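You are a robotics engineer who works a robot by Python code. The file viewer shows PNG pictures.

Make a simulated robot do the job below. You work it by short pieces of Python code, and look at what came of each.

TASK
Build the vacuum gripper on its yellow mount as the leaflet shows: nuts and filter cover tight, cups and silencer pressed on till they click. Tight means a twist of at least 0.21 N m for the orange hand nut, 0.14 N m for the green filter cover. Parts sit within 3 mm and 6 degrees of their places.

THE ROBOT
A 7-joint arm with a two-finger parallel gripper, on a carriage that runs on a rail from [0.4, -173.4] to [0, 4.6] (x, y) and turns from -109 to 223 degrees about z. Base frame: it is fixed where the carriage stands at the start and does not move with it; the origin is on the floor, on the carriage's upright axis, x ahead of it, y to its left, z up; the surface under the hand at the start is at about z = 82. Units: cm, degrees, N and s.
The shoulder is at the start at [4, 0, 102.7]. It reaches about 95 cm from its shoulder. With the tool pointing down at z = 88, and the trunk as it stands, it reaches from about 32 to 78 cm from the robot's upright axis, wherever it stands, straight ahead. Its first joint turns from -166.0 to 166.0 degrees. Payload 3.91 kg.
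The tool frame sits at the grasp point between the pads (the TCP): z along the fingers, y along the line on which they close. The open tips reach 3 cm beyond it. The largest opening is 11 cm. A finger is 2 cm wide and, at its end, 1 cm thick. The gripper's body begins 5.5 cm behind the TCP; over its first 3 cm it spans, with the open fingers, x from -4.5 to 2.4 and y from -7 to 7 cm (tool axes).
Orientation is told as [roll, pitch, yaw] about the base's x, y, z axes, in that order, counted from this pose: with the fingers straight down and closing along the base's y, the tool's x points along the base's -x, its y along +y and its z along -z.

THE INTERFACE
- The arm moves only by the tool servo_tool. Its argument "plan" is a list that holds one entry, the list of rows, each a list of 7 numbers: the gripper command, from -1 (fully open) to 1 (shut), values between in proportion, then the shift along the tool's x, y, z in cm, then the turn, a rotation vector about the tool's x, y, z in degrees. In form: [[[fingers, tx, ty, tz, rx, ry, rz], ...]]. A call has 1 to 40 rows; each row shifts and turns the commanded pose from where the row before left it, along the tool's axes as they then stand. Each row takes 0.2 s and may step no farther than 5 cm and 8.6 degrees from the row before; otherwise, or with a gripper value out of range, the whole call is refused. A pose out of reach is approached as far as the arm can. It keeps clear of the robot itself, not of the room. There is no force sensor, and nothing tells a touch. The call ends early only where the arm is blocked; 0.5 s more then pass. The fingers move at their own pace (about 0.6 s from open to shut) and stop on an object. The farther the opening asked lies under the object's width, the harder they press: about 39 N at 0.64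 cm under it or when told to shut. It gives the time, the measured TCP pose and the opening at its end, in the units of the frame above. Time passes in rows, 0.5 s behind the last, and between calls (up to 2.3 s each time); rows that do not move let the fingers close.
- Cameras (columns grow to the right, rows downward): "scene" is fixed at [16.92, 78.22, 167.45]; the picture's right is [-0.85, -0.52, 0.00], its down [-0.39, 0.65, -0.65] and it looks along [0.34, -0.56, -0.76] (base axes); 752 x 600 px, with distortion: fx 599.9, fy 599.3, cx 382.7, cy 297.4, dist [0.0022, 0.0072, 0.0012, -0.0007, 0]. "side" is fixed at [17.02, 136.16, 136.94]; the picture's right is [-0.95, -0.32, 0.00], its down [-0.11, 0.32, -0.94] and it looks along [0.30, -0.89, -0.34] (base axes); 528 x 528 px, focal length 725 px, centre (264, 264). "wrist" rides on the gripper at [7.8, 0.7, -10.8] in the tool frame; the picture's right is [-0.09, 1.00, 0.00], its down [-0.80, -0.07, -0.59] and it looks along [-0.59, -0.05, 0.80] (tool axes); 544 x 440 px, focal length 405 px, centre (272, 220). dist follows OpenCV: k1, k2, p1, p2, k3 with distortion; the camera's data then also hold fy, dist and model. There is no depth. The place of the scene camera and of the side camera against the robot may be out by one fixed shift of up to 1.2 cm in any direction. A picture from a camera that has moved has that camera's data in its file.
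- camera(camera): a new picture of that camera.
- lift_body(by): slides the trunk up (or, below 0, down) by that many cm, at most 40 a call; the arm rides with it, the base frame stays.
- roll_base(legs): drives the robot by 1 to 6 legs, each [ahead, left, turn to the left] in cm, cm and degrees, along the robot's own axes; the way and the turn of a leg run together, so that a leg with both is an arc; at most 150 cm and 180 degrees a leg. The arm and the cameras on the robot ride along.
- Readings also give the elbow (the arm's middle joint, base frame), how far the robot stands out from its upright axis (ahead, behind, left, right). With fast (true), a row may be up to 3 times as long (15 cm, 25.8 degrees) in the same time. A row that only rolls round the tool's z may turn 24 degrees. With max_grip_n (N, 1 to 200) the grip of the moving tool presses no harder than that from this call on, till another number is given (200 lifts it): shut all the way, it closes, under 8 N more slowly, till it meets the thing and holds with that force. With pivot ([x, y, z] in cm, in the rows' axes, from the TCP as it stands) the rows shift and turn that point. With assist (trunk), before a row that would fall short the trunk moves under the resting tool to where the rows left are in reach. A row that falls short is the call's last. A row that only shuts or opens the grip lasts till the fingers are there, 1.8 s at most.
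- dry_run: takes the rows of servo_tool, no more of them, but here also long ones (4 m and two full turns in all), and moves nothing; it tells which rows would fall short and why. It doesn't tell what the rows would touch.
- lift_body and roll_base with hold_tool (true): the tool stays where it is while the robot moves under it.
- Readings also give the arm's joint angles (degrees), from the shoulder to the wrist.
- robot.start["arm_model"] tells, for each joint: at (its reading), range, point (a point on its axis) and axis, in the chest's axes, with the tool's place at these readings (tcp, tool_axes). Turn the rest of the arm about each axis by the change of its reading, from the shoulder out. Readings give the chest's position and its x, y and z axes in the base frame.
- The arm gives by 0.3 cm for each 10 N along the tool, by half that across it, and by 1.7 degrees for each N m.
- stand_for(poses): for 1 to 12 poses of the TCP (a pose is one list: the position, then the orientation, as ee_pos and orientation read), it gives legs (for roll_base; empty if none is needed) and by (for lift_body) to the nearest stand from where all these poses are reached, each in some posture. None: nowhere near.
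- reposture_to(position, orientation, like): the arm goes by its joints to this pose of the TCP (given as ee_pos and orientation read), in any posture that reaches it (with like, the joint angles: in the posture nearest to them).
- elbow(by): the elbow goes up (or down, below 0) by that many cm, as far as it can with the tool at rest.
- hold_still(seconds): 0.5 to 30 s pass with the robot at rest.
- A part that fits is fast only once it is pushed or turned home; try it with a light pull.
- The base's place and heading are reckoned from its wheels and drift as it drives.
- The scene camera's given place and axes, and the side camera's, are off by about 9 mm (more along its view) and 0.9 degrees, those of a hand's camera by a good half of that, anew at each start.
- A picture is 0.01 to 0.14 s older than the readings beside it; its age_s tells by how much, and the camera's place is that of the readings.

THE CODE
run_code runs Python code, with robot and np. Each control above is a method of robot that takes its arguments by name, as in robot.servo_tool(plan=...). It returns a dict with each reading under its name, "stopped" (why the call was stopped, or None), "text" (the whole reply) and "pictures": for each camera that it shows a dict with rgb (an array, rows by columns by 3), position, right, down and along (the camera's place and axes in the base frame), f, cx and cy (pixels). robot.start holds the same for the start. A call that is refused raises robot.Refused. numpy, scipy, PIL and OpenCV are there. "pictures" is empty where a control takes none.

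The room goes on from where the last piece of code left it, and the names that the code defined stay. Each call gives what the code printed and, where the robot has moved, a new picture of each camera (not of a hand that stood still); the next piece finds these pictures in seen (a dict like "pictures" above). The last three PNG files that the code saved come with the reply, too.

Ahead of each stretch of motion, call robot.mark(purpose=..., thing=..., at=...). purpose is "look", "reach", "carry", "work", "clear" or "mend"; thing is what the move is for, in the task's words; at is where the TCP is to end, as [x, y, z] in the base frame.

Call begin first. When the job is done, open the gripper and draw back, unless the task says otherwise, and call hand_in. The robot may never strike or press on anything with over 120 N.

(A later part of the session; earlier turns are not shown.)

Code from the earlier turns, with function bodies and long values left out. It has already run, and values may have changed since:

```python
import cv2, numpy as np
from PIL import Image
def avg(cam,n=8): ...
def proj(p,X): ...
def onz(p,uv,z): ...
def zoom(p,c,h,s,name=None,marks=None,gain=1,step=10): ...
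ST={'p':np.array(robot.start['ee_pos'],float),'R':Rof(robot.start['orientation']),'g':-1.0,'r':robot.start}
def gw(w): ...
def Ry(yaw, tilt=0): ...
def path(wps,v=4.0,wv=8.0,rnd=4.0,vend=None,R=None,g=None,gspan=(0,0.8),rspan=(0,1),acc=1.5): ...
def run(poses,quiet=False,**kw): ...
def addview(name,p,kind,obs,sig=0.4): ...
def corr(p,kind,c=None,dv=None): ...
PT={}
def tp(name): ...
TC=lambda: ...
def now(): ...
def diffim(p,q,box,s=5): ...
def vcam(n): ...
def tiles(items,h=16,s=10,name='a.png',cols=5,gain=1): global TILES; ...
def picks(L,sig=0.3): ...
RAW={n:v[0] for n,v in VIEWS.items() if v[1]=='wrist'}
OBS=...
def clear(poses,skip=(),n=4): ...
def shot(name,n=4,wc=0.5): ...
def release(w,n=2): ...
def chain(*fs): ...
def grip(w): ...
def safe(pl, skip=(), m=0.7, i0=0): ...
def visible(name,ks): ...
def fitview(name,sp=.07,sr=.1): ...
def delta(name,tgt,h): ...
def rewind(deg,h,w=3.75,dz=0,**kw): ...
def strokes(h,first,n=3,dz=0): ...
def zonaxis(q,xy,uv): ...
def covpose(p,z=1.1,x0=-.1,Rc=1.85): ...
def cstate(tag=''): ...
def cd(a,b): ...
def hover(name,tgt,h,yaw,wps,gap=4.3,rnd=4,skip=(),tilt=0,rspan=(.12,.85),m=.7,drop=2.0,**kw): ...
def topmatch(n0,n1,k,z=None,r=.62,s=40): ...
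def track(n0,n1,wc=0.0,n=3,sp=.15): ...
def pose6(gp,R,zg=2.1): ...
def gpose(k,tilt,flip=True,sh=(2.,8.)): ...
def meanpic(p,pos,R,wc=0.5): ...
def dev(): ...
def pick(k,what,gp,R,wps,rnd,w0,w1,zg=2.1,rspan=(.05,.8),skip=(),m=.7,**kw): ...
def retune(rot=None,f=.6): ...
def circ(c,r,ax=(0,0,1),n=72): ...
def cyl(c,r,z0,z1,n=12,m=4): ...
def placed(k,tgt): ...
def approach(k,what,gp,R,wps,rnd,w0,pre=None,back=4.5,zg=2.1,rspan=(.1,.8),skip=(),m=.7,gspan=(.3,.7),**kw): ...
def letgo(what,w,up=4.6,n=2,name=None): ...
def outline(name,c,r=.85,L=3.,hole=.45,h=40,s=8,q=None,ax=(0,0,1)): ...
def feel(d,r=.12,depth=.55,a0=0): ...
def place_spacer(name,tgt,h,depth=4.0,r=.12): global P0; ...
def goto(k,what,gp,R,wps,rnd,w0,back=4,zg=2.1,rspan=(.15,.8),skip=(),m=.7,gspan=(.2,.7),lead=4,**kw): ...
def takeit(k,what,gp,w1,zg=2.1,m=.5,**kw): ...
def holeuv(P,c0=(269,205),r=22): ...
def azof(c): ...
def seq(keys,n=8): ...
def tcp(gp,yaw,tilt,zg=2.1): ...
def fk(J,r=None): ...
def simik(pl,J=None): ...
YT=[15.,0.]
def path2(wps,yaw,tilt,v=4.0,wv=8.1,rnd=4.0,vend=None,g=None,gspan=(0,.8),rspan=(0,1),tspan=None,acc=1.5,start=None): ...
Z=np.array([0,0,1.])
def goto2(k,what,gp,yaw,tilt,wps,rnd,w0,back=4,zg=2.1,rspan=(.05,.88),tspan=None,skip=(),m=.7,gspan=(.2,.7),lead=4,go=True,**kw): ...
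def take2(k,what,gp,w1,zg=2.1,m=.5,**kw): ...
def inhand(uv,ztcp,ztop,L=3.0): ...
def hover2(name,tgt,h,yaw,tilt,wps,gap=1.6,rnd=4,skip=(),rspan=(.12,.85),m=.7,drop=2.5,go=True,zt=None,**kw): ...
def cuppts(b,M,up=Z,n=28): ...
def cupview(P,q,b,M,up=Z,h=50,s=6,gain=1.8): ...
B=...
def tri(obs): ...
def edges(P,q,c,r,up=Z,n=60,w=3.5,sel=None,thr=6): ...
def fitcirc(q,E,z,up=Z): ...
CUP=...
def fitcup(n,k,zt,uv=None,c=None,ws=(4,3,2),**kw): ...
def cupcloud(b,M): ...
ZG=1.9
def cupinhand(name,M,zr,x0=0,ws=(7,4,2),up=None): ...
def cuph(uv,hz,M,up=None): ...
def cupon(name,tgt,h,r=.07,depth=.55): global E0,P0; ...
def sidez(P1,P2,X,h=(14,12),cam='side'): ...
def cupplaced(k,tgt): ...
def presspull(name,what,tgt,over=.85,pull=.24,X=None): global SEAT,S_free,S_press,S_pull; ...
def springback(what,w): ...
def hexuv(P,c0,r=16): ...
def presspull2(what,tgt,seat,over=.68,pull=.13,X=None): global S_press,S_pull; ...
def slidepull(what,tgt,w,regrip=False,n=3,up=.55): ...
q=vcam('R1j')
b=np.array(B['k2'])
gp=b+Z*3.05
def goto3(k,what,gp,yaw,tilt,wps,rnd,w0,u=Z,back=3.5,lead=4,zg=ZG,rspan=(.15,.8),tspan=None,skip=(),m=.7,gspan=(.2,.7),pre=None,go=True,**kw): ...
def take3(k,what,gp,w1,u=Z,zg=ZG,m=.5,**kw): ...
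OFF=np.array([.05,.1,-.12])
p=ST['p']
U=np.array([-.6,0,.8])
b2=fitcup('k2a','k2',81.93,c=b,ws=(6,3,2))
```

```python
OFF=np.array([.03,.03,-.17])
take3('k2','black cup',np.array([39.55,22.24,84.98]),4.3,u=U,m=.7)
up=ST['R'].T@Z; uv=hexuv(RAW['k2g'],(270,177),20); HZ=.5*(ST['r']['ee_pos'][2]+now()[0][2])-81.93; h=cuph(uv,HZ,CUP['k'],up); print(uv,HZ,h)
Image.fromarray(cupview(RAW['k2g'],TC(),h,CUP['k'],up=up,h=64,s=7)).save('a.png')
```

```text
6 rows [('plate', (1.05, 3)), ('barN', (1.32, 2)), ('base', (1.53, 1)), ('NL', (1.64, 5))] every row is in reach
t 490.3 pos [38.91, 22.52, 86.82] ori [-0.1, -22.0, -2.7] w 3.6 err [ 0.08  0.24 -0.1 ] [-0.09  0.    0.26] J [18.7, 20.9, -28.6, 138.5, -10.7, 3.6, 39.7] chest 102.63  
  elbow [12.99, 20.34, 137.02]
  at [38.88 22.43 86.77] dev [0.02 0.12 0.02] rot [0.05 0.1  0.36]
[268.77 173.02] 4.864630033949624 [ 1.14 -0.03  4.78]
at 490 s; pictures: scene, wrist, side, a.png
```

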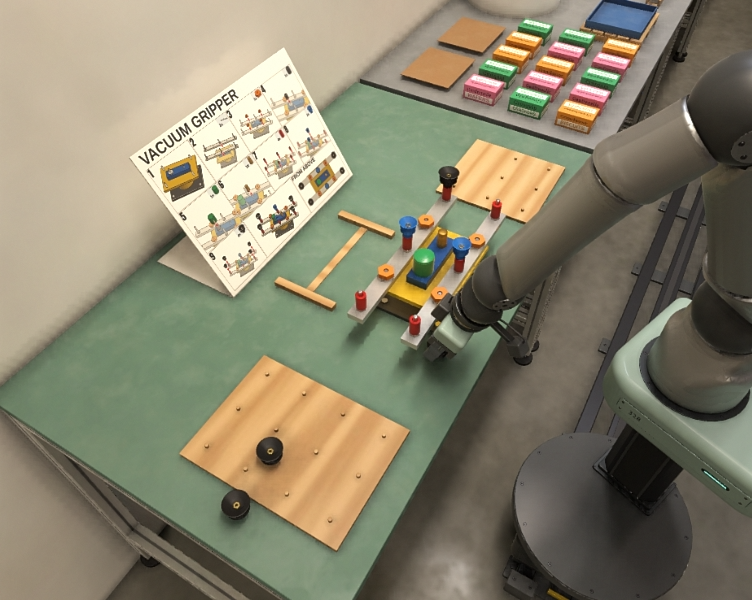

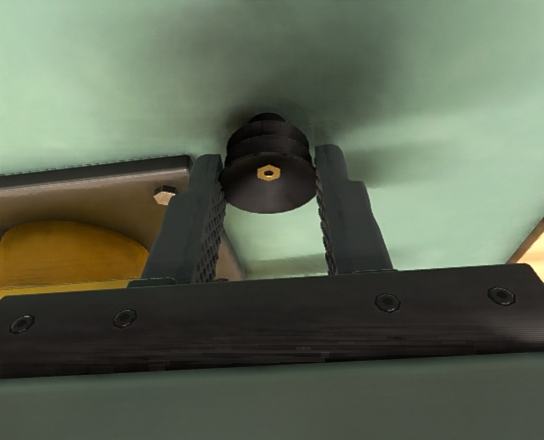

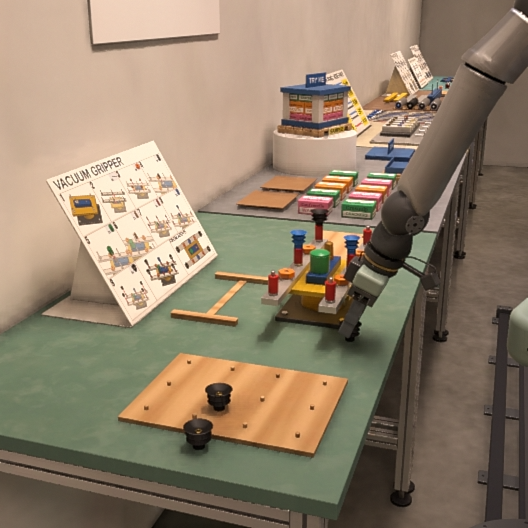

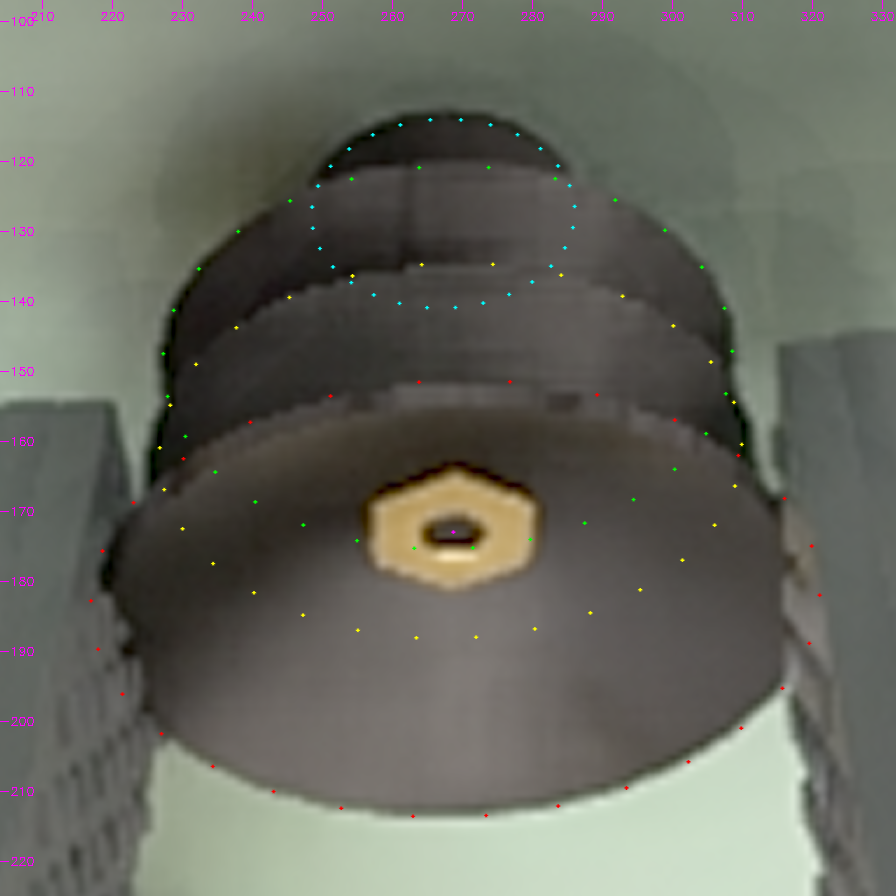

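```python
p=ST['p']; OFF=np.array([.06,.05,-.15])
wps=[p+[-.3,0,.7],p+[-3.2,0,3.6],p+[-3.4,-3,15.5],[38,2,103.3]]
pl=hover2('K2h','nr',h,-15,22,wps,rnd=[.5,2.5,7,5],skip=['k2'],gap=2.2,drop=1.5,rspan=(.35,.85),m=.9,go=False)
def partclear(pl,h,M,up,skip):
    res={}
    for q,Q,_ in pl:
        C=cupcloud(q+OFF+Q@h,M)
        for k,P in OBS.items():
            if k not in skip: res[k]=min(res.get(k,99),round(float(np.linalg.norm(C[:,None]-P[None],axis=2).min()),2))
    return sorted(res.items(),key=lambda kv:kv[1])[:4]
print(partclear(pl,h,CUP['k'],up,['k2']))
robot.mark(purpose='carry',thing='black cup',at=[41.6,-6.2,98.4])
hover2('K2h','nr',h,-15,22,wps,rnd=[.5,2.5,7,5],skip=['k2'],gap=2.2,drop=1.5,rspan=(.35,.85),m=.9)
LM=['sA','sB','sC','sD','fl','nl','nr']
print(hexuv(RAW['K2h'],(269,173),20)); tiles(visible('K2h',LM),h=16,s=10,cols=4)
Sh=avg('side',16); uv=proj(corr(Sh,'side'),PT['nr'])[0]; Image.fromarray(zoom(Sh,uv-[0,8],(22,30),14,gain=1.3)).save('b.png')
```

```text
17 rows [('plate', (1.4, 3)), ('barN', (1.59, 2)), ('NL', (2.49, 5)), ('n3', (3.04, 3))] every row is in reach
lowest point of the part on the way [[36.0, 22.0, 88.0], [37.0, 16.0, 97.0], [38.0, 4.0, 98.0], [41.0, -5.0, 98.0], [42.0, -6.0, 97.0]]
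[('barN', 1.82), ('NR', 2.2), ('plate', 2.41), ('base', 2.71)]
17 rows [('plate', (1.4, 3)), ('barN', (1.59, 2)), ('NL', (2.49, 5)), ('n3', (3.04, 3))] every row is in reach
lowest point of the part on the way [[36.0, 22.0, 88.0], [37.0, 16.0, 97.0], [38.0, 4.0, 98.0], [41.0, -5.0, 98.0], [42.0, -6.0, 97.0]]
t 494.0 pos [41.68, -6.25, 101.42] ori [0.0, -22.3, -15.0] w 3.6 err [ 0.13 -0.09 -0.26] [-0.08 -0.29  0.  ] J [-9.7, -19.3, -90.9, 127.7, -36.3, 33.9, 27.6] chest 102.68  
  elbow [2.83, -4.72, 138.19]
  at [ 41.74  -6.08 101.51] dev [ 0.13  0.04 -0.02] rot [ 0.16 -0.01  0.23]
[268.75 172.9 ]
at 494 s; pictures: scene, wrist, side, a.png, b.png
```

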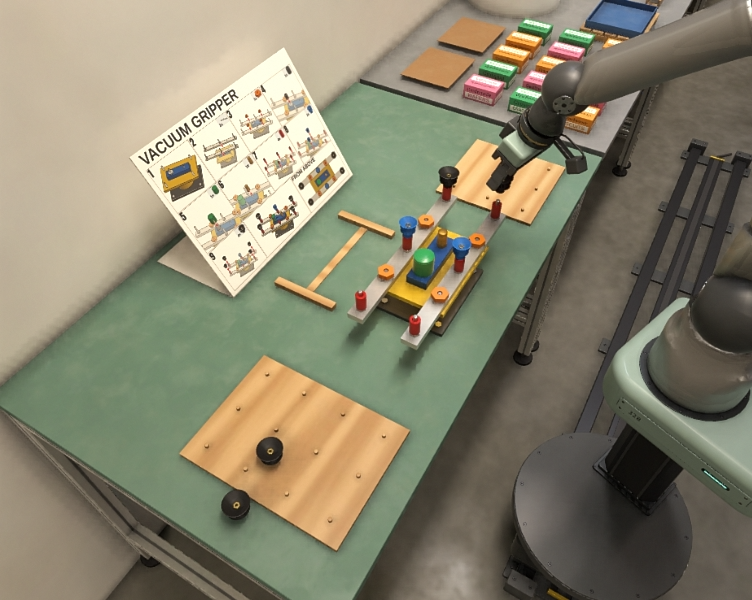

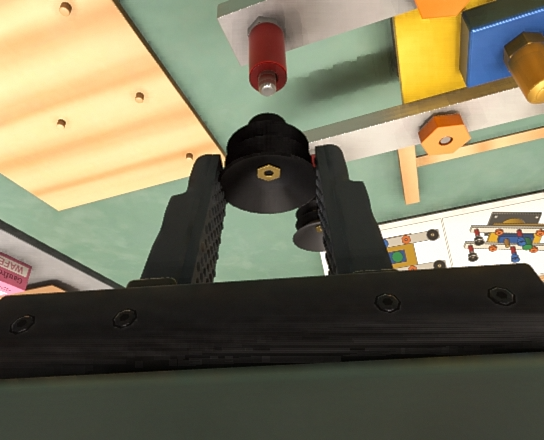

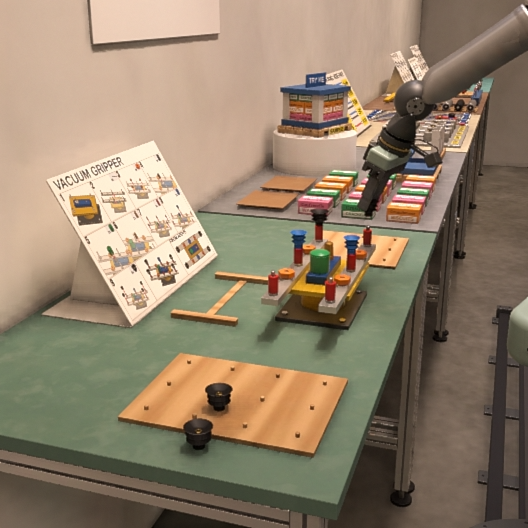

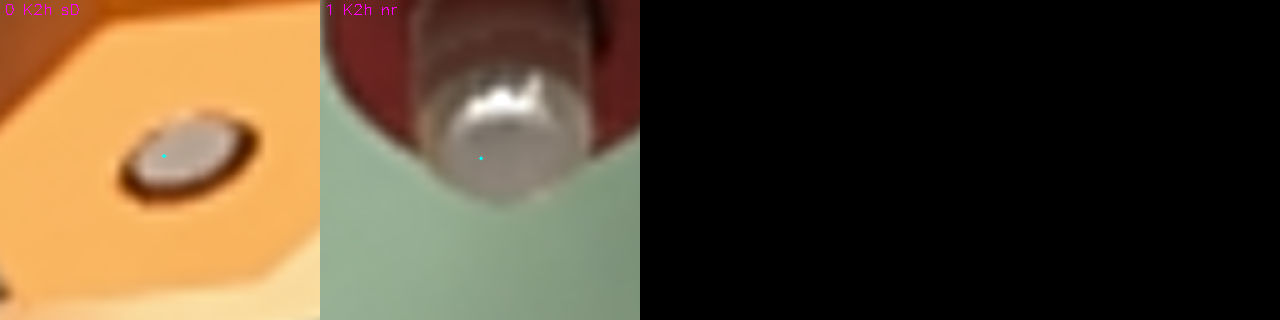

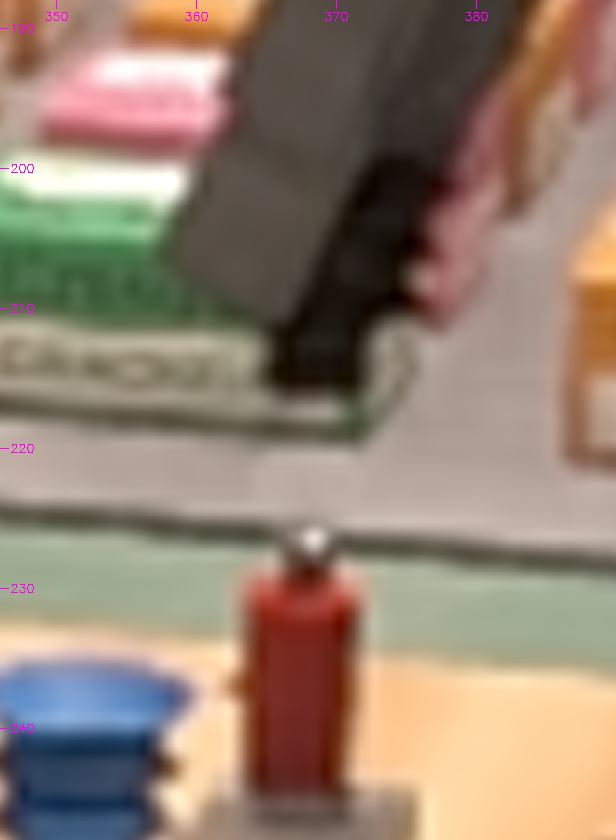

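```python
picks([(186,153),(501,163)]); fitview('K2h',sp=.1,sr=.1); d=delta('K2h','nr',h); a,b_=tp('K2h')
qs=corr(Sh,'side'); f=Sh['f32']
np.set_printoptions(linewidth=200,precision=2,suppress=True)
print('u',np.arange(361,376))
for v in (211,212,213,214,215,216,217,225,226,227,228,229,231,234,237,240): print(v,np.round(f[v,361:376].mean(1)).astype(int))
for z in (-2.5,-1.5,0,-.4,2.2,2.6): print(z,proj(qs,PT['nr']+Z*z)[0])
print('per cm x,y',proj(qs,PT['nr']+[1,0,0])[0]-proj(qs,PT['nr'])[0],proj(qs,PT['nr']+[0,1,0])[0]-proj(qs,PT['nr'])[0],'foot by wrist',proj(qs,a+b_@h)[0])
```

```text
dv [-0.01 -0.07 -0.05  0.   -0.04 -0.13] res {'sD': [-0.1, 0.2], 'nr': [0.1, -0.2]}
delta [-0.04  0.06 -2.14]
u [361 362 363 364 365 366 367 368 369 370 371 372 373 374 375]
211 [ 80  76  69  48  21   9   6  12  13  11   7  34  83  96 105]
212 [142 131 121  87  30   7  15  18  18  14  14  64 122 102 115]
213 [123 132 140  95  32   7  11  10  11   9  18  67 112 104 108]
214 [113 118 118  68  16   6   9   9  10   8  16  64 113 111  99]
215 [111 103 103  72  35  15  15  17  19  11  21  74 119  93 119]
216 [119 114 120 116  85  60  67  71  74  48  48  94 101  96 130]
217 [ 93 100 107 100  94 100 118 126 127  87  59  81  91 121 130]
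225 [ 69  72  72  78  99 110 112 138 134 149 164 165 165 169 169]
226 [ 64  64  57  57  70  88 137 214 114  67  72  74  78  80  85]
227 [147 143 133 132 133  73  69 107  61  82  70  66  66  61  63]
228 [144 145 147 151 153  76  38  37  74 158 158 152 148 138 138]
229 [147 149 141 124 116  58  36  38  75 146 160 155 152 151 152]
231 [146 149 103  64  62  64  72  74  72  56  89 155 151 147 147]
234 [206 206 103  42  47  46  45  45  39  42  94 158 152 147 148]
237 [185 128  63  46  48  46  45  44  38  42 109 186 186 185 187]
240 [203 204  97  39  45  43  42  42  33  60 143 190 189 188 191]
-2.5 [367.4  237.65]
-1.5 [367.62 233.03]
0 [367.96 226.07]
-0.4 [367.87 227.93]
2.2 [368.47 215.77]
2.6 [368.56 213.88]
per cm x,y [-4.8  -0.43] [-0.93  1.32] foot by wrist [368.27 215.93]
at 494 s; pictures: none, as the robot has not moved
```

```python
d=np.array([-.03,.06,-2.14]); dv,P0=feel(d,.08,depth=.55)
S1=avg('side',10); X=ST['p']-ST['R'][:,2]*9
qs=corr(S1,'side'); uv=proj(qs,PT['nr'])[0]; Image.fromarray(zoom(S1,uv-[0,6],(18,26),13,gain=1.5)).save('a.png')
a,b_=track('K2h','K2h1'); print('foot-tip',a+b_@h-PT['nr'])
Image.fromarray(zoom(RAW['K2h1'],(268,130),(55,65),6,gain=1.6)).save('b.png')
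```

```text
t 496.5 pos [41.68, -6.07, 98.81] ori [0.0, -22.4, -15.0] w 3.6 err [ 0.16  0.03 -0.18] [-0.1  -0.39  0.  ] J [-16.5, -18.8, -99.0, 130.2, -39.6, 29.0, 30.8] chest 102.68  
  at [41.66 -6.04 98.9 ] dev [0.08 0.01 0.06] rot [-0.09 -0.31  0.16]
  match {'sD': 0.97, 'nr': 0.44} dv [-0.05 -0.05 -0.1  -0.01  0.03 -0.01] res {'sD': [-0.0, -0.0]}
  true [41.6  -6.1  98.79] true-cmd [ 0.02 -0.04 -0.05]
foot-tip [ 0.01  0.01 -0.53]
at 497 s; pictures: scene, wrist, side, a.png, b.png
```

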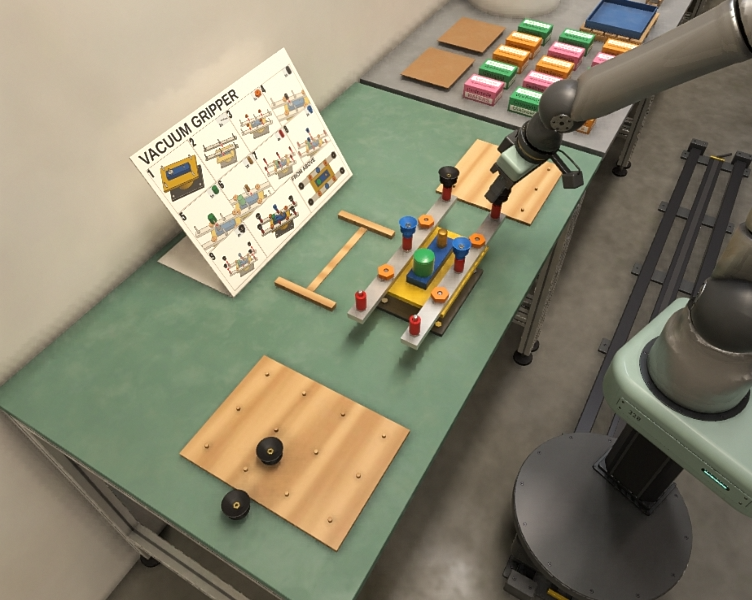

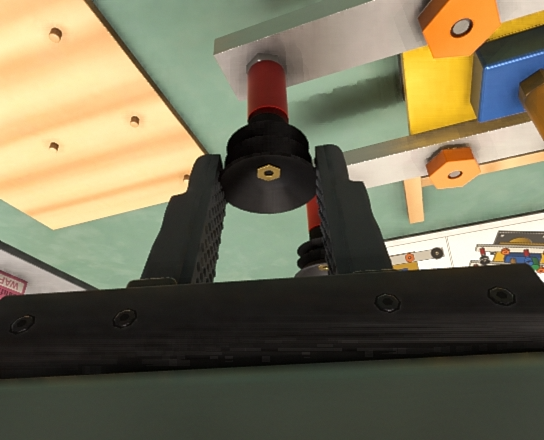

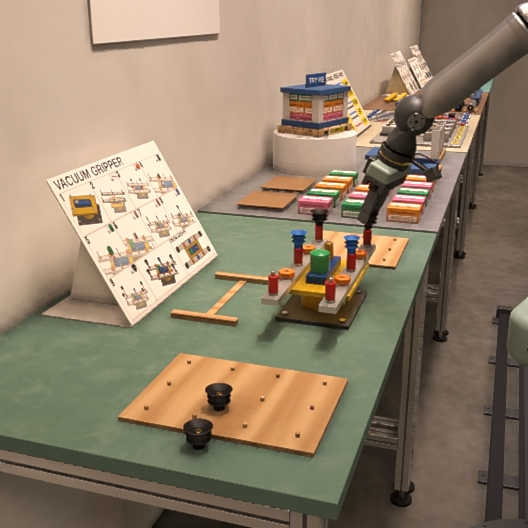

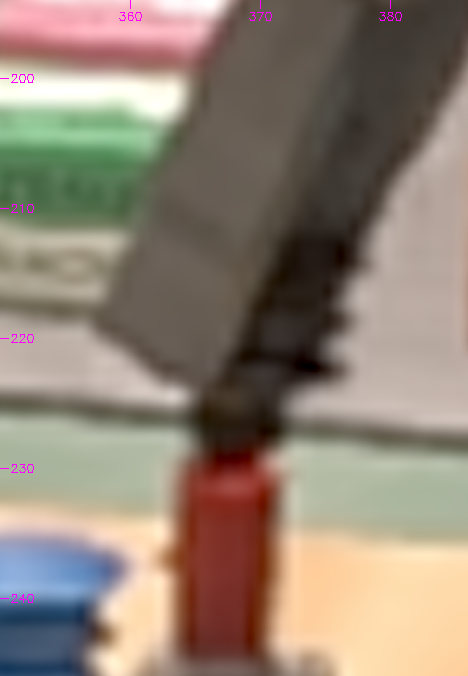

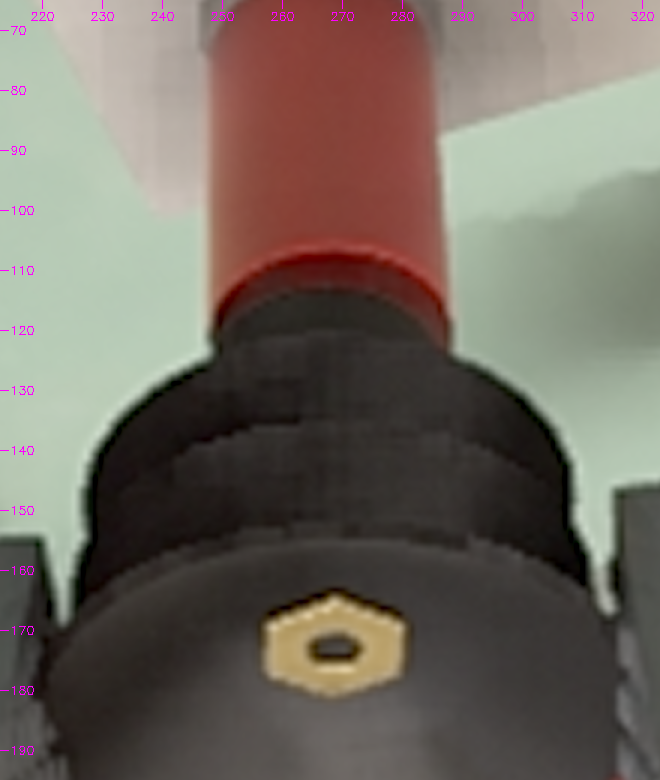

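```python
def presshome(what,tgt,gap,over=.7,n=2,up=.5):
    p=ST['p'].copy(); R=ST['R']; seat=p-Z*gap; a=R[:,2]; F=-Z*over; dpress=.5*F+.5*a*(a@F); dpress*=over/abs(dpress[2]); X=p-a*14
    robot.mark(purpose='work',thing=what,at=[float(v) for v in seat]); Sf=avg('side',10); Wf=avg('wrist',4)
    run([(q,R,1) for q in(seat+Z*.05,seat+dpress*.35,seat+dpress*.7,seat+dpress,seat+dpress,seat+dpress*.45)]); Sp=avg('side',10); Wp=avg('wrist',4)
    dz=sidez(Sf,Sp,X,h=(9,8)); print('hand sank',dz,'expected',-gap)
    if dz[0]>-gap+.17: print('not home'); ok=False; Sq,Wq=Sp,Wp
    else:
        run([(q,R,1) for q in(seat+dpress*.2,seat,seat+Z*up*.3,seat+Z*up*.7,seat+Z*up)],max_grip_n=n); Sq=avg('side',10); Wq=avg('wrist',4)
        a_,b_=hexuv(Wp,(269,176),22),hexuv(Wq,(269,171),22); r=sidez(Sp,Sq,X,h=(9,8)); print('hand rose',r,'brass centre',a_,b_); ok=a_[1]-b_[1]>7*r[0] and r[0]>.25
    uv=proj(corr(Sp,'side'),PT[tgt])[0]; Image.fromarray(np.hstack([zoom(P,uv-[0,8],(20,28),10,gain=1.5) for P in(Sf,Sp,Sq)])).save('a.png')
    Image.fromarray(np.hstack([zoom(P,(270,145),(55,70),4,gain=1.5) for P in(Wf,Wp,Wq)])).save('b.png'); return ok
print(presshome('black cup','nr',.33))
```

```text
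t 498.0 pos [41.65, -6.02, 98.33] ori [-0.1, -22.0, -14.9] w 3.6 err [ 0.07  0.1  -0.02] [-0.09  0.02  0.06] J [-18.3, -19.0, -100.7, 130.0, -40.1, 29.0, 31.3] chest 102.65  
hand sank (-0.298, array([-0.08,  1.54,  1.03])) expected -0.33
t 499.3 pos [41.7, -6.03, 98.98] ori [0.0, -21.5, -14.7] w 3.68 err [ 0.18  0.07 -0.18] [0.13 0.48 0.3 ] J [-17.0, -19.3, -99.1, 129.4, -39.0, 30.6, 30.2] chest 102.68  
hand rose (0.544, array([-0.13, -2.81,  1.01])) brass centre [268.76 172.94] [268.48 163.98]
True
at 499 s; pictures: scene, wrist, side, a.png, b.png
```

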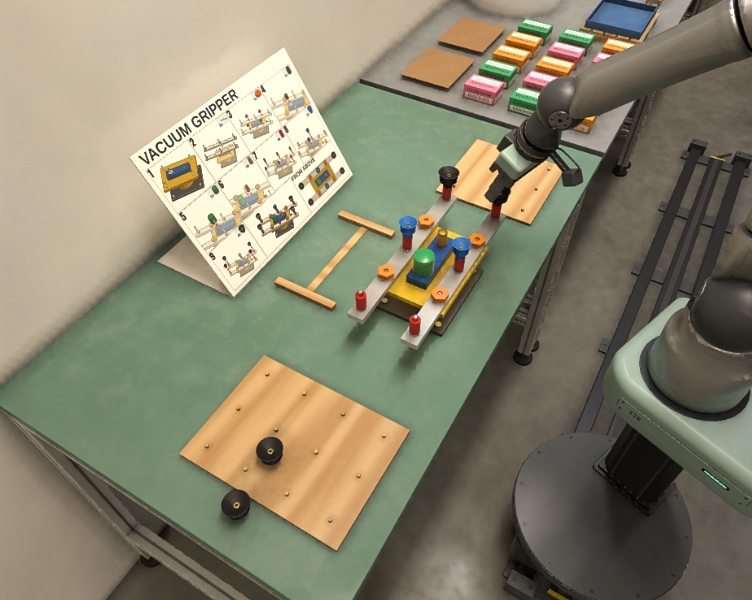

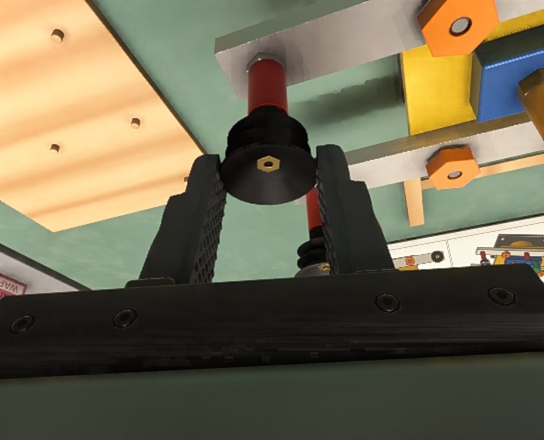

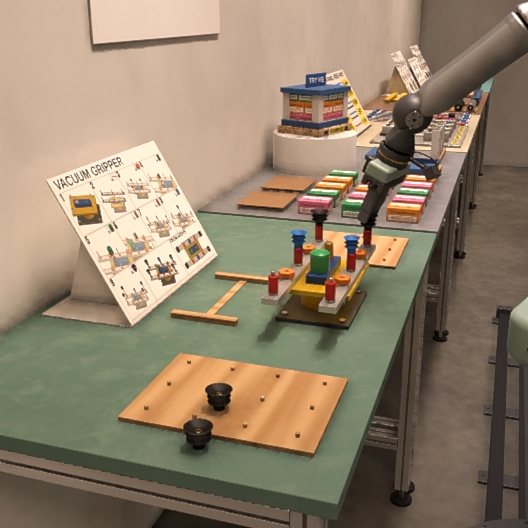

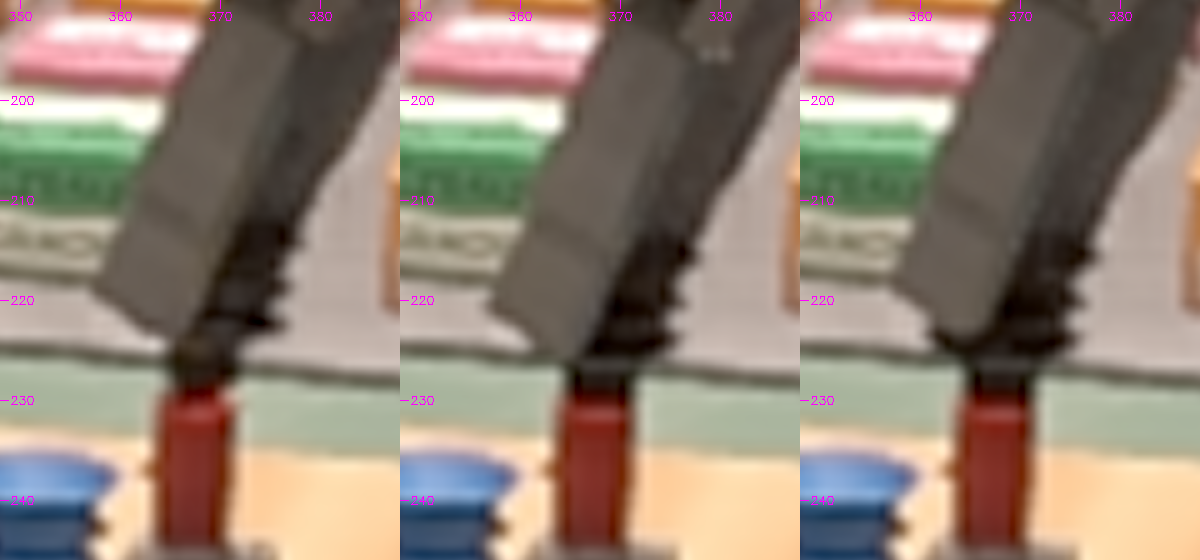

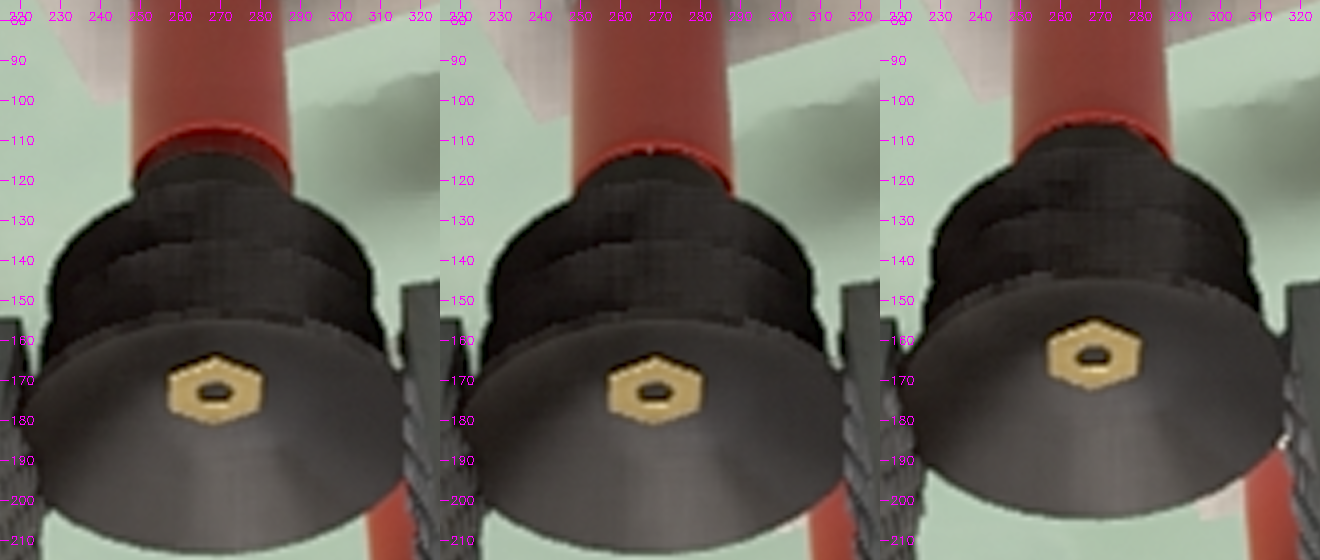

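```python
cupplaced('k2','nr')
def off(what,w,u=Z*3):
    p=ST['p'].copy(); robot.mark(purpose='clear',thing=what,at=[float(v) for v in p+u])
    run(chain(lambda:release(w,1),lambda:path([p+u],v=2.5,vend=1.2)),max_grip_n=200)
off('black cup',5.6,np.array([-.6,.15,3.2]))
OFF=np.array([.03,.15,-.12]); p=ST['p']; b=np.array(B['k3'])
goto3('k3','black cup',b+Z*3.05,28,0,[p+[1,5,1],[46.5,29,102.5]],[3,9],5.7,rspan=(.1,.75),m=1.5)
b2=fitcup('k3a','k3',82.68,c=b,ws=(7,4,2))
im=cupview(RAW['k3a'],vcam('k3a'),b2,CUP['k'],h=64,s=5)
if np.linalg.norm(b2-b)<.45:
    take3('k3','black cup',b2+Z*3.05,4.3); uv=hexuv(RAW['k3g'],(269,177),20); HZ=.5*(ST['r']['ee_pos'][2]+now()[0][2])-82.68; h=cuph(uv,HZ,CUP['k']); print(uv,h)
    im=np.hstack([im,cupview(RAW['k3g'],TC(),h,CUP['k'],up=-Z,h=64,s=5)])
Image.fromarray(im).save('a.png')
```

```text
t 500.8 pos [40.87, -5.84, 102.25] ori [-0.1, -22.1, -14.9] w 5.59 err [-0.05  0.11 -0.11] [-0.12 -0.07  0.06] J [-4.3, -18.7, -85.5, 128.4, -34.4, 34.9, 26.1] chest 102.68  
19 rows [('k3', (2.64, 0)), ('Cnr', (2.87, 1)), ('Cnm', (3.2, 1)), ('k4', (4.41, 0))] every row is in reach
t 504.9 pos [52.28, 52.14, 91.07] ori [0.1, 0.2, 27.9] w 5.59 err [ 0.11  0.1  -0.18] [-0.01  0.22 -0.1 ] J [-126.0, -64.0, -124.3, 60.7, -49.6, 76.9, 36.3] chest 102.64  
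  elbow [34.27, 21.31, 117.3]
  at [52.22 52.13 91.08] dev [ 0.02 -0.05 -0.05] rot [ 0.04  0.28 -0.04]
k3 k3a [52.16 52.22  1.98] 0.009 59
6 rows [('k4', (2.9, 0)), ('barF', (18.9, 4)), ('FL', (19.22, 4)), ('NL', (19.37, 6))] every row is in reach
t 507.4 pos [52.11, 52.16, 87.68] ori [0.1, 0.2, 27.9] w 3.84 err [-0.03  0.06 -0.07] [-0.01  0.22 -0.1 ] J [-126.3, -65.8, -126.6, 62.4, -49.8, 73.1, 36.9] chest 102.87  
  elbow [34.38, 21.37, 116.22]
  at [52.09 52.24 87.62] dev [-0.08 -0.02 -0.01] rot [ 0.11  0.3  -0.04]
[269.72 181.48] [-0.16 -0.03  4.97]
at 507 s; pictures: scene, wrist, side, a.png
```

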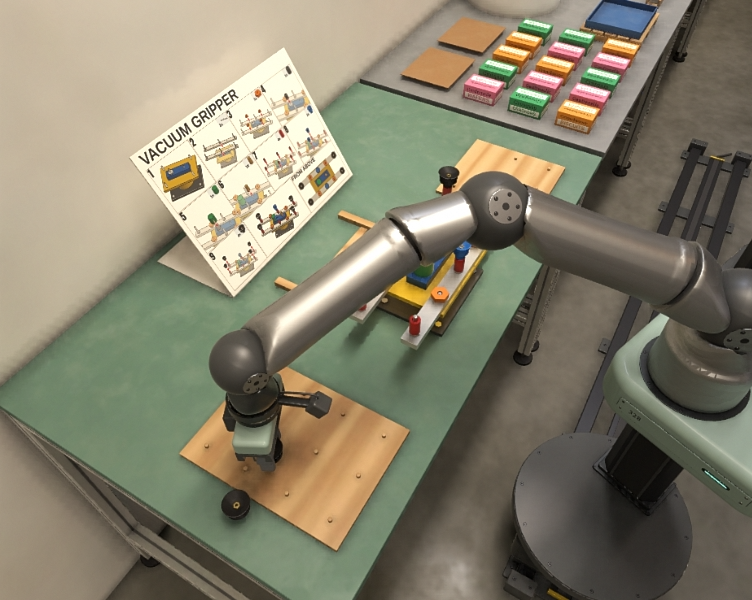

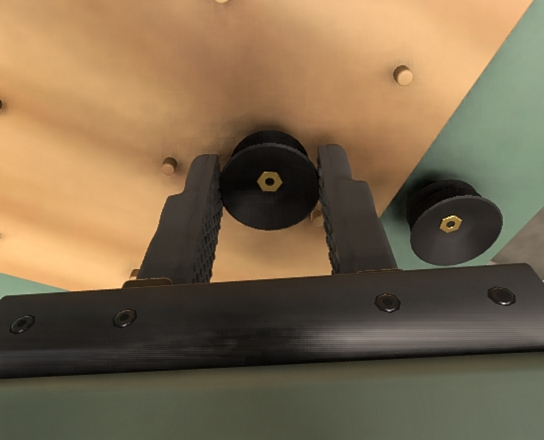

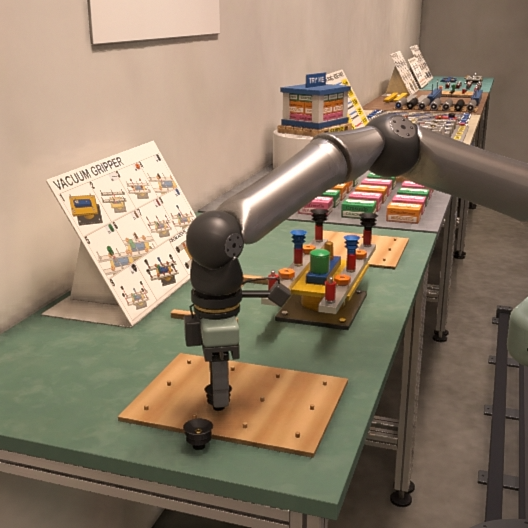

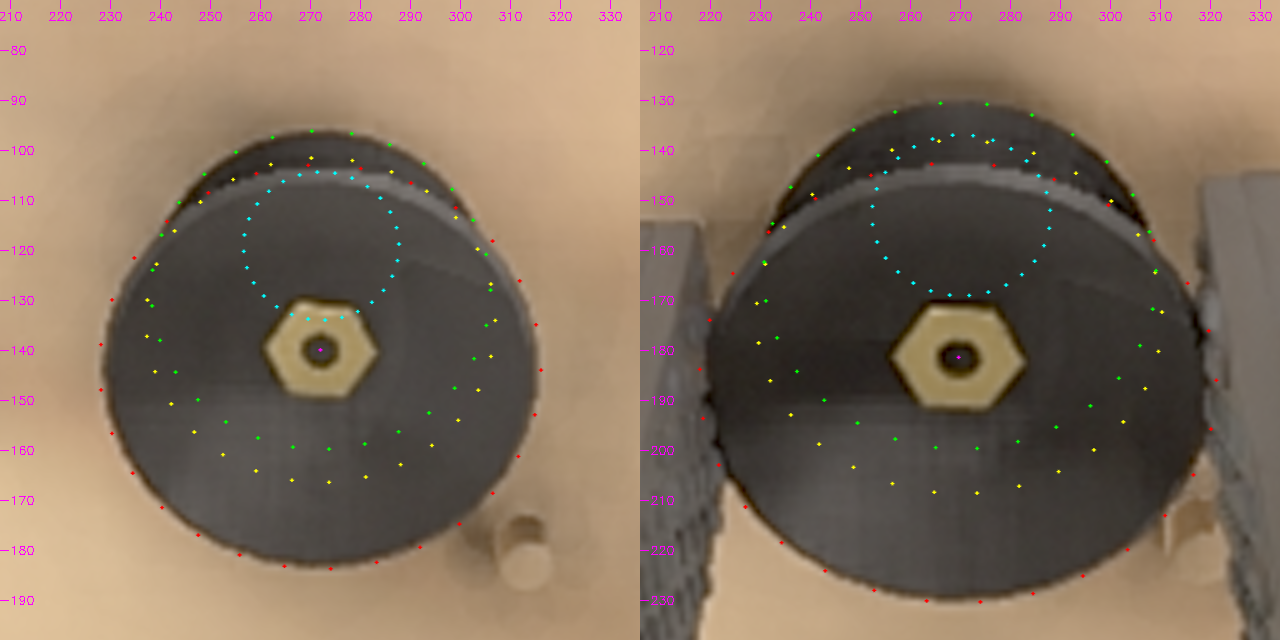

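```python
B['k4']=fitcup('k3g','k4',81.93,uv=hexuv(RAW['k3g'],(451,224),16),ws=(4,2)); OBS['k4']=cupcloud(B['k4'],CUP['k'])
p=ST['p']; OFF=np.array([.06,.05,-.1]); robot.mark(purpose='carry',thing='black cup',at=[42.2,25.7,98.6])
hover2('K3h','nl',h,12,0,[p+[0,0,13],[44.5,32,105]],rnd=[7,6],skip=['k3'],gap=3.9,drop=1.0,rspan=(.25,.85),m=1.0)
LM=['sA','sB','sC','sD','fl','nl']
print(hexuv(RAW['K3h'],(269,181),20)); tiles(visible('K3h',LM),h=16,s=10,cols=4)
Sh=avg('side',16); uv=proj(corr(Sh,'side'),PT['nl'])[0]; Image.fromarray(zoom(Sh,uv-[0,10],(22,34),14,gain=1.3)).save('b.png')
```

```text
k4 k3g [51.56 60.87  1.97] 0.009 57
16 rows [('k4', (4.68, 0)), ('NL', (5.96, 0)), ('n3', (10.31, 1)), ('barN', (10.43, 0))] every row is in reach
lowest point of the part on the way [[52.0, 52.0, 91.0], [49.0, 44.0, 97.0], [45.0, 33.0, 100.0], [43.0, 26.0, 99.0], [42.0, 26.0, 99.0]]
t 510.8 pos [42.12, 25.74, 103.25] ori [0.0, 0.0, 12.1] w 3.84 err [-0.05  0.1  -0.18] [0.  0.  0.1] J [-75.4, -27.4, -107.4, 109.1, -29.1, 65.2, 37.5] chest 102.7  
  elbow [18.83, 0.85, 135.95]
  at [ 42.29  25.79 103.25] dev [ 0.05  0.09 -0.09] rot [-0.08  0.08  0.19]
[269.69 181.58]
at 511 s; pictures: scene, wrist, side, a.png, b.png
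```

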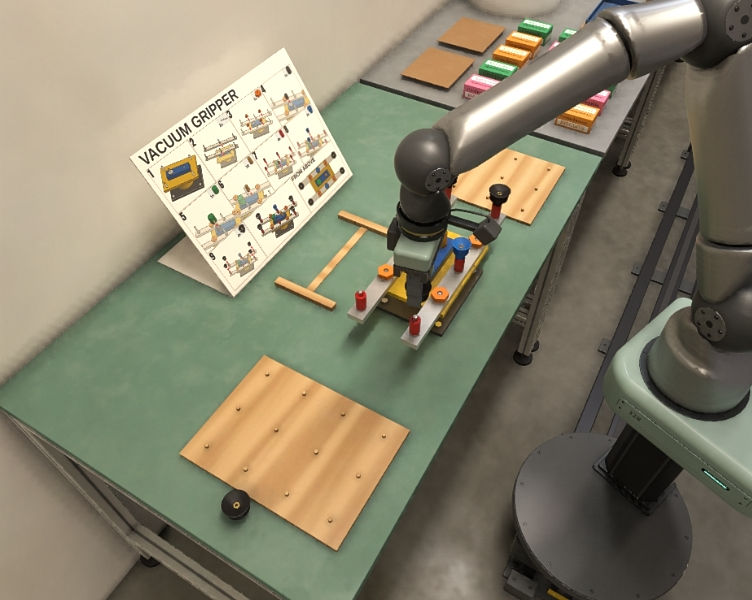

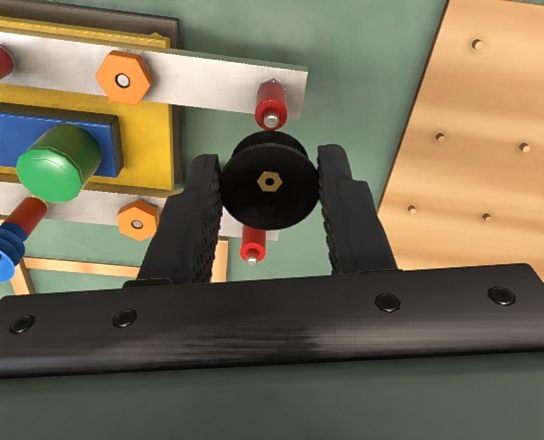

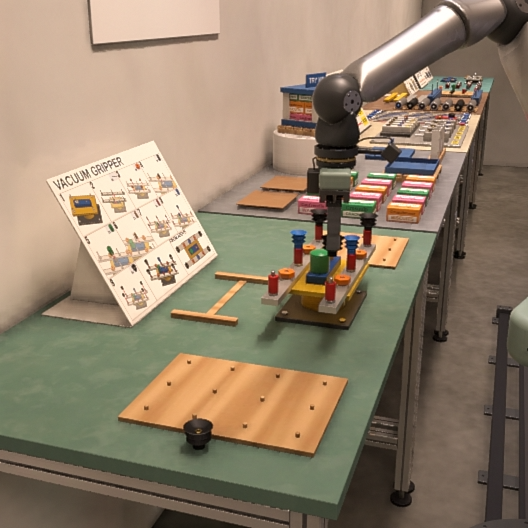

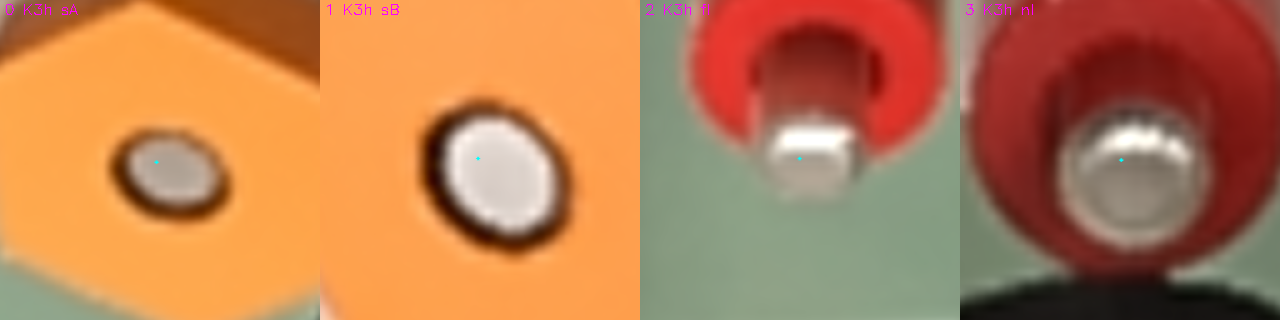

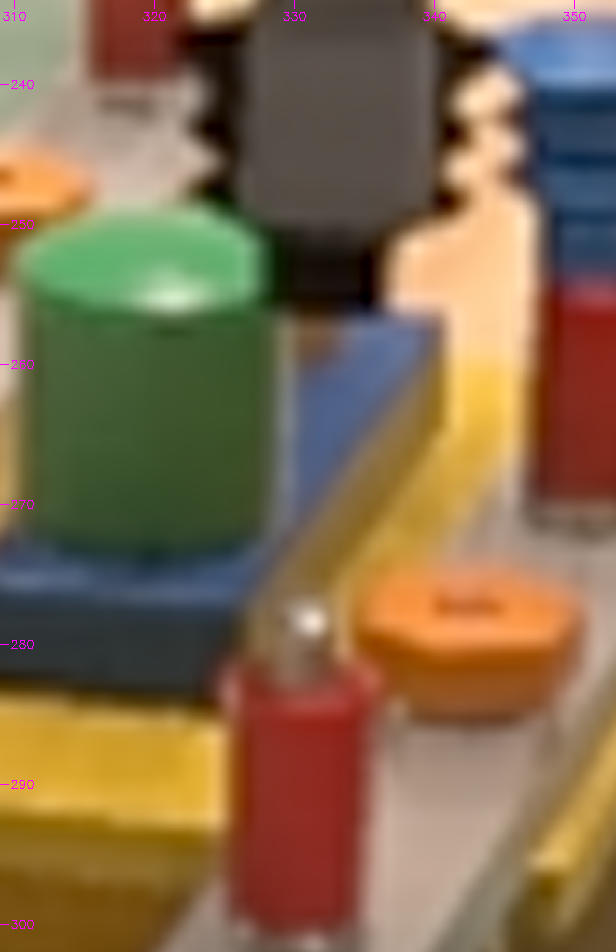

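```python
picks([(173,171),(500,174),(809,177),(1134,182)]); h=cuph((269.7,181.55),HZ,CUP['k'])
fitview('K3h',sp=.1,sr=.1); d=delta('K3h','nl',h); a,b_=tp('K3h'); print('true-cmd',a-ST['p'])
qs=corr(Sh,'side'); print('side model: stem',proj(qs,PT['nl']-Z*.5)[0],'neck',proj(qs,a+b_@h+Z*.4)[0])
f=Sh['f32']; print(np.arange(324,340))
for v in (252,253,254,255,280,281,282): print(v,np.round(f[v,324:340].mean(1)).astype(int))
```

```text
dv [-0.09 -0.04 -0.   -0.17  0.02  0.05] res {'sA': [-0.2, 0.2], 'sB': [-0.2, 0.2], 'fl': [0.1, -0.5], 'nl': [0.2, -0.1]}
delta [ 0.08  0.03 -3.85]
true-cmd [-0.01  0.03 -0.15]
side model: stem [330.96 280.79] neck [332.31 253.81]
[324 325 326 327 328 329 330 331 332 333 334 335 336 337 338 339]
252 [107 110 115  65  15   5   7   8   7   7   6   4  52 141 192 184]
253 [108 110 115  64  16   5   8   7   6   6   6   5  66 159 186 179]
254 [122 114 115  64  16   7  10   9   9   9   8   5  69 165 188 184]
255 [109  88  73  37  14  12   8   7   6   6   6   5  82 181 194 190]
280 [ 28  33  50  75  78  90  83  67  72 121  82  60  57  60  69  85]
281 [34 55 56 56 68 86 79 65 61 86 90 80 63 58 60 61]
282 [45 78 55 51 65 85 79 67 63 69 80 99 71 60 64 64]
at 511 s; pictures: none, as the robot has not moved
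```

```python
dv,P0=feel(d,.08,depth=.55); a,b_=track('K3h','K3h1'); f=a+b_@h-PT['nl']; print('foot-tip',f)
if f[2]<-.36: print(presshome('black cup','nl',float(np.clip(.85+f[2],.28,.4))))
else: Image.fromarray(zoom(RAW['K3h1'],(268,140),(55,65),6,gain=1.6)).save('b.png')
```

```text
t 513.6 pos [42.16, 25.82, 98.88] ori [0.0, 0.0, 12.1] w 3.84 err [-0.1   0.15 -0.16] [0.  0.  0.1] J [-79.0, -30.8, -111.5, 112.3, -33.4, 60.1, 40.9] chest 102.7  
  at [42.36 25.7  98.91] dev [ 0.04 -0.02 -0.03] rot [-0.06  0.1   0.13]
  match {'sA': 0.97, 'sB': 0.99, 'nl': 0.28} dv [-0.07  0.03  0.03  0.   -0.   -0.01] res {'sA': [-0.0, 0.1], 'sB': [0.0, -0.1]}
  true [42.29 25.73 98.93] true-cmd [-0.03  0.01 -0.  ]
foot-tip [ 0.05  0.03 -0.5 ]
t 515.1 pos [42.19, 25.79, 98.5] ori [0.0, -0.1, 12.4] w 3.84 err [-0.07  0.12  0.13] [ 0.02 -0.1   0.4 ] J [-79.0, -31.0, -111.7, 112.6, -33.8, 59.5, 41.1] chest 102.68  
hand sank (-0.319, array([0.29, 1.99, 1.  ])) expected -0.3467478850416569
t 516.5 pos [42.2, 25.74, 98.81] ori [0.0, -0.2, 12.5] w 3.93 err [-0.06  0.07 -0.38] [ 0.04 -0.2   0.5 ] J [-78.6, -30.7, -111.3, 112.6, -33.5, 59.8, 40.8] chest 102.7  
hand rose (0.332, array([ 0.72, -2.08,  1.  ])) brass centre [269.71 181.62] [269.87 178.01]
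True
at 516 s; pictures: scene, wrist, side, a.png, b.png
```

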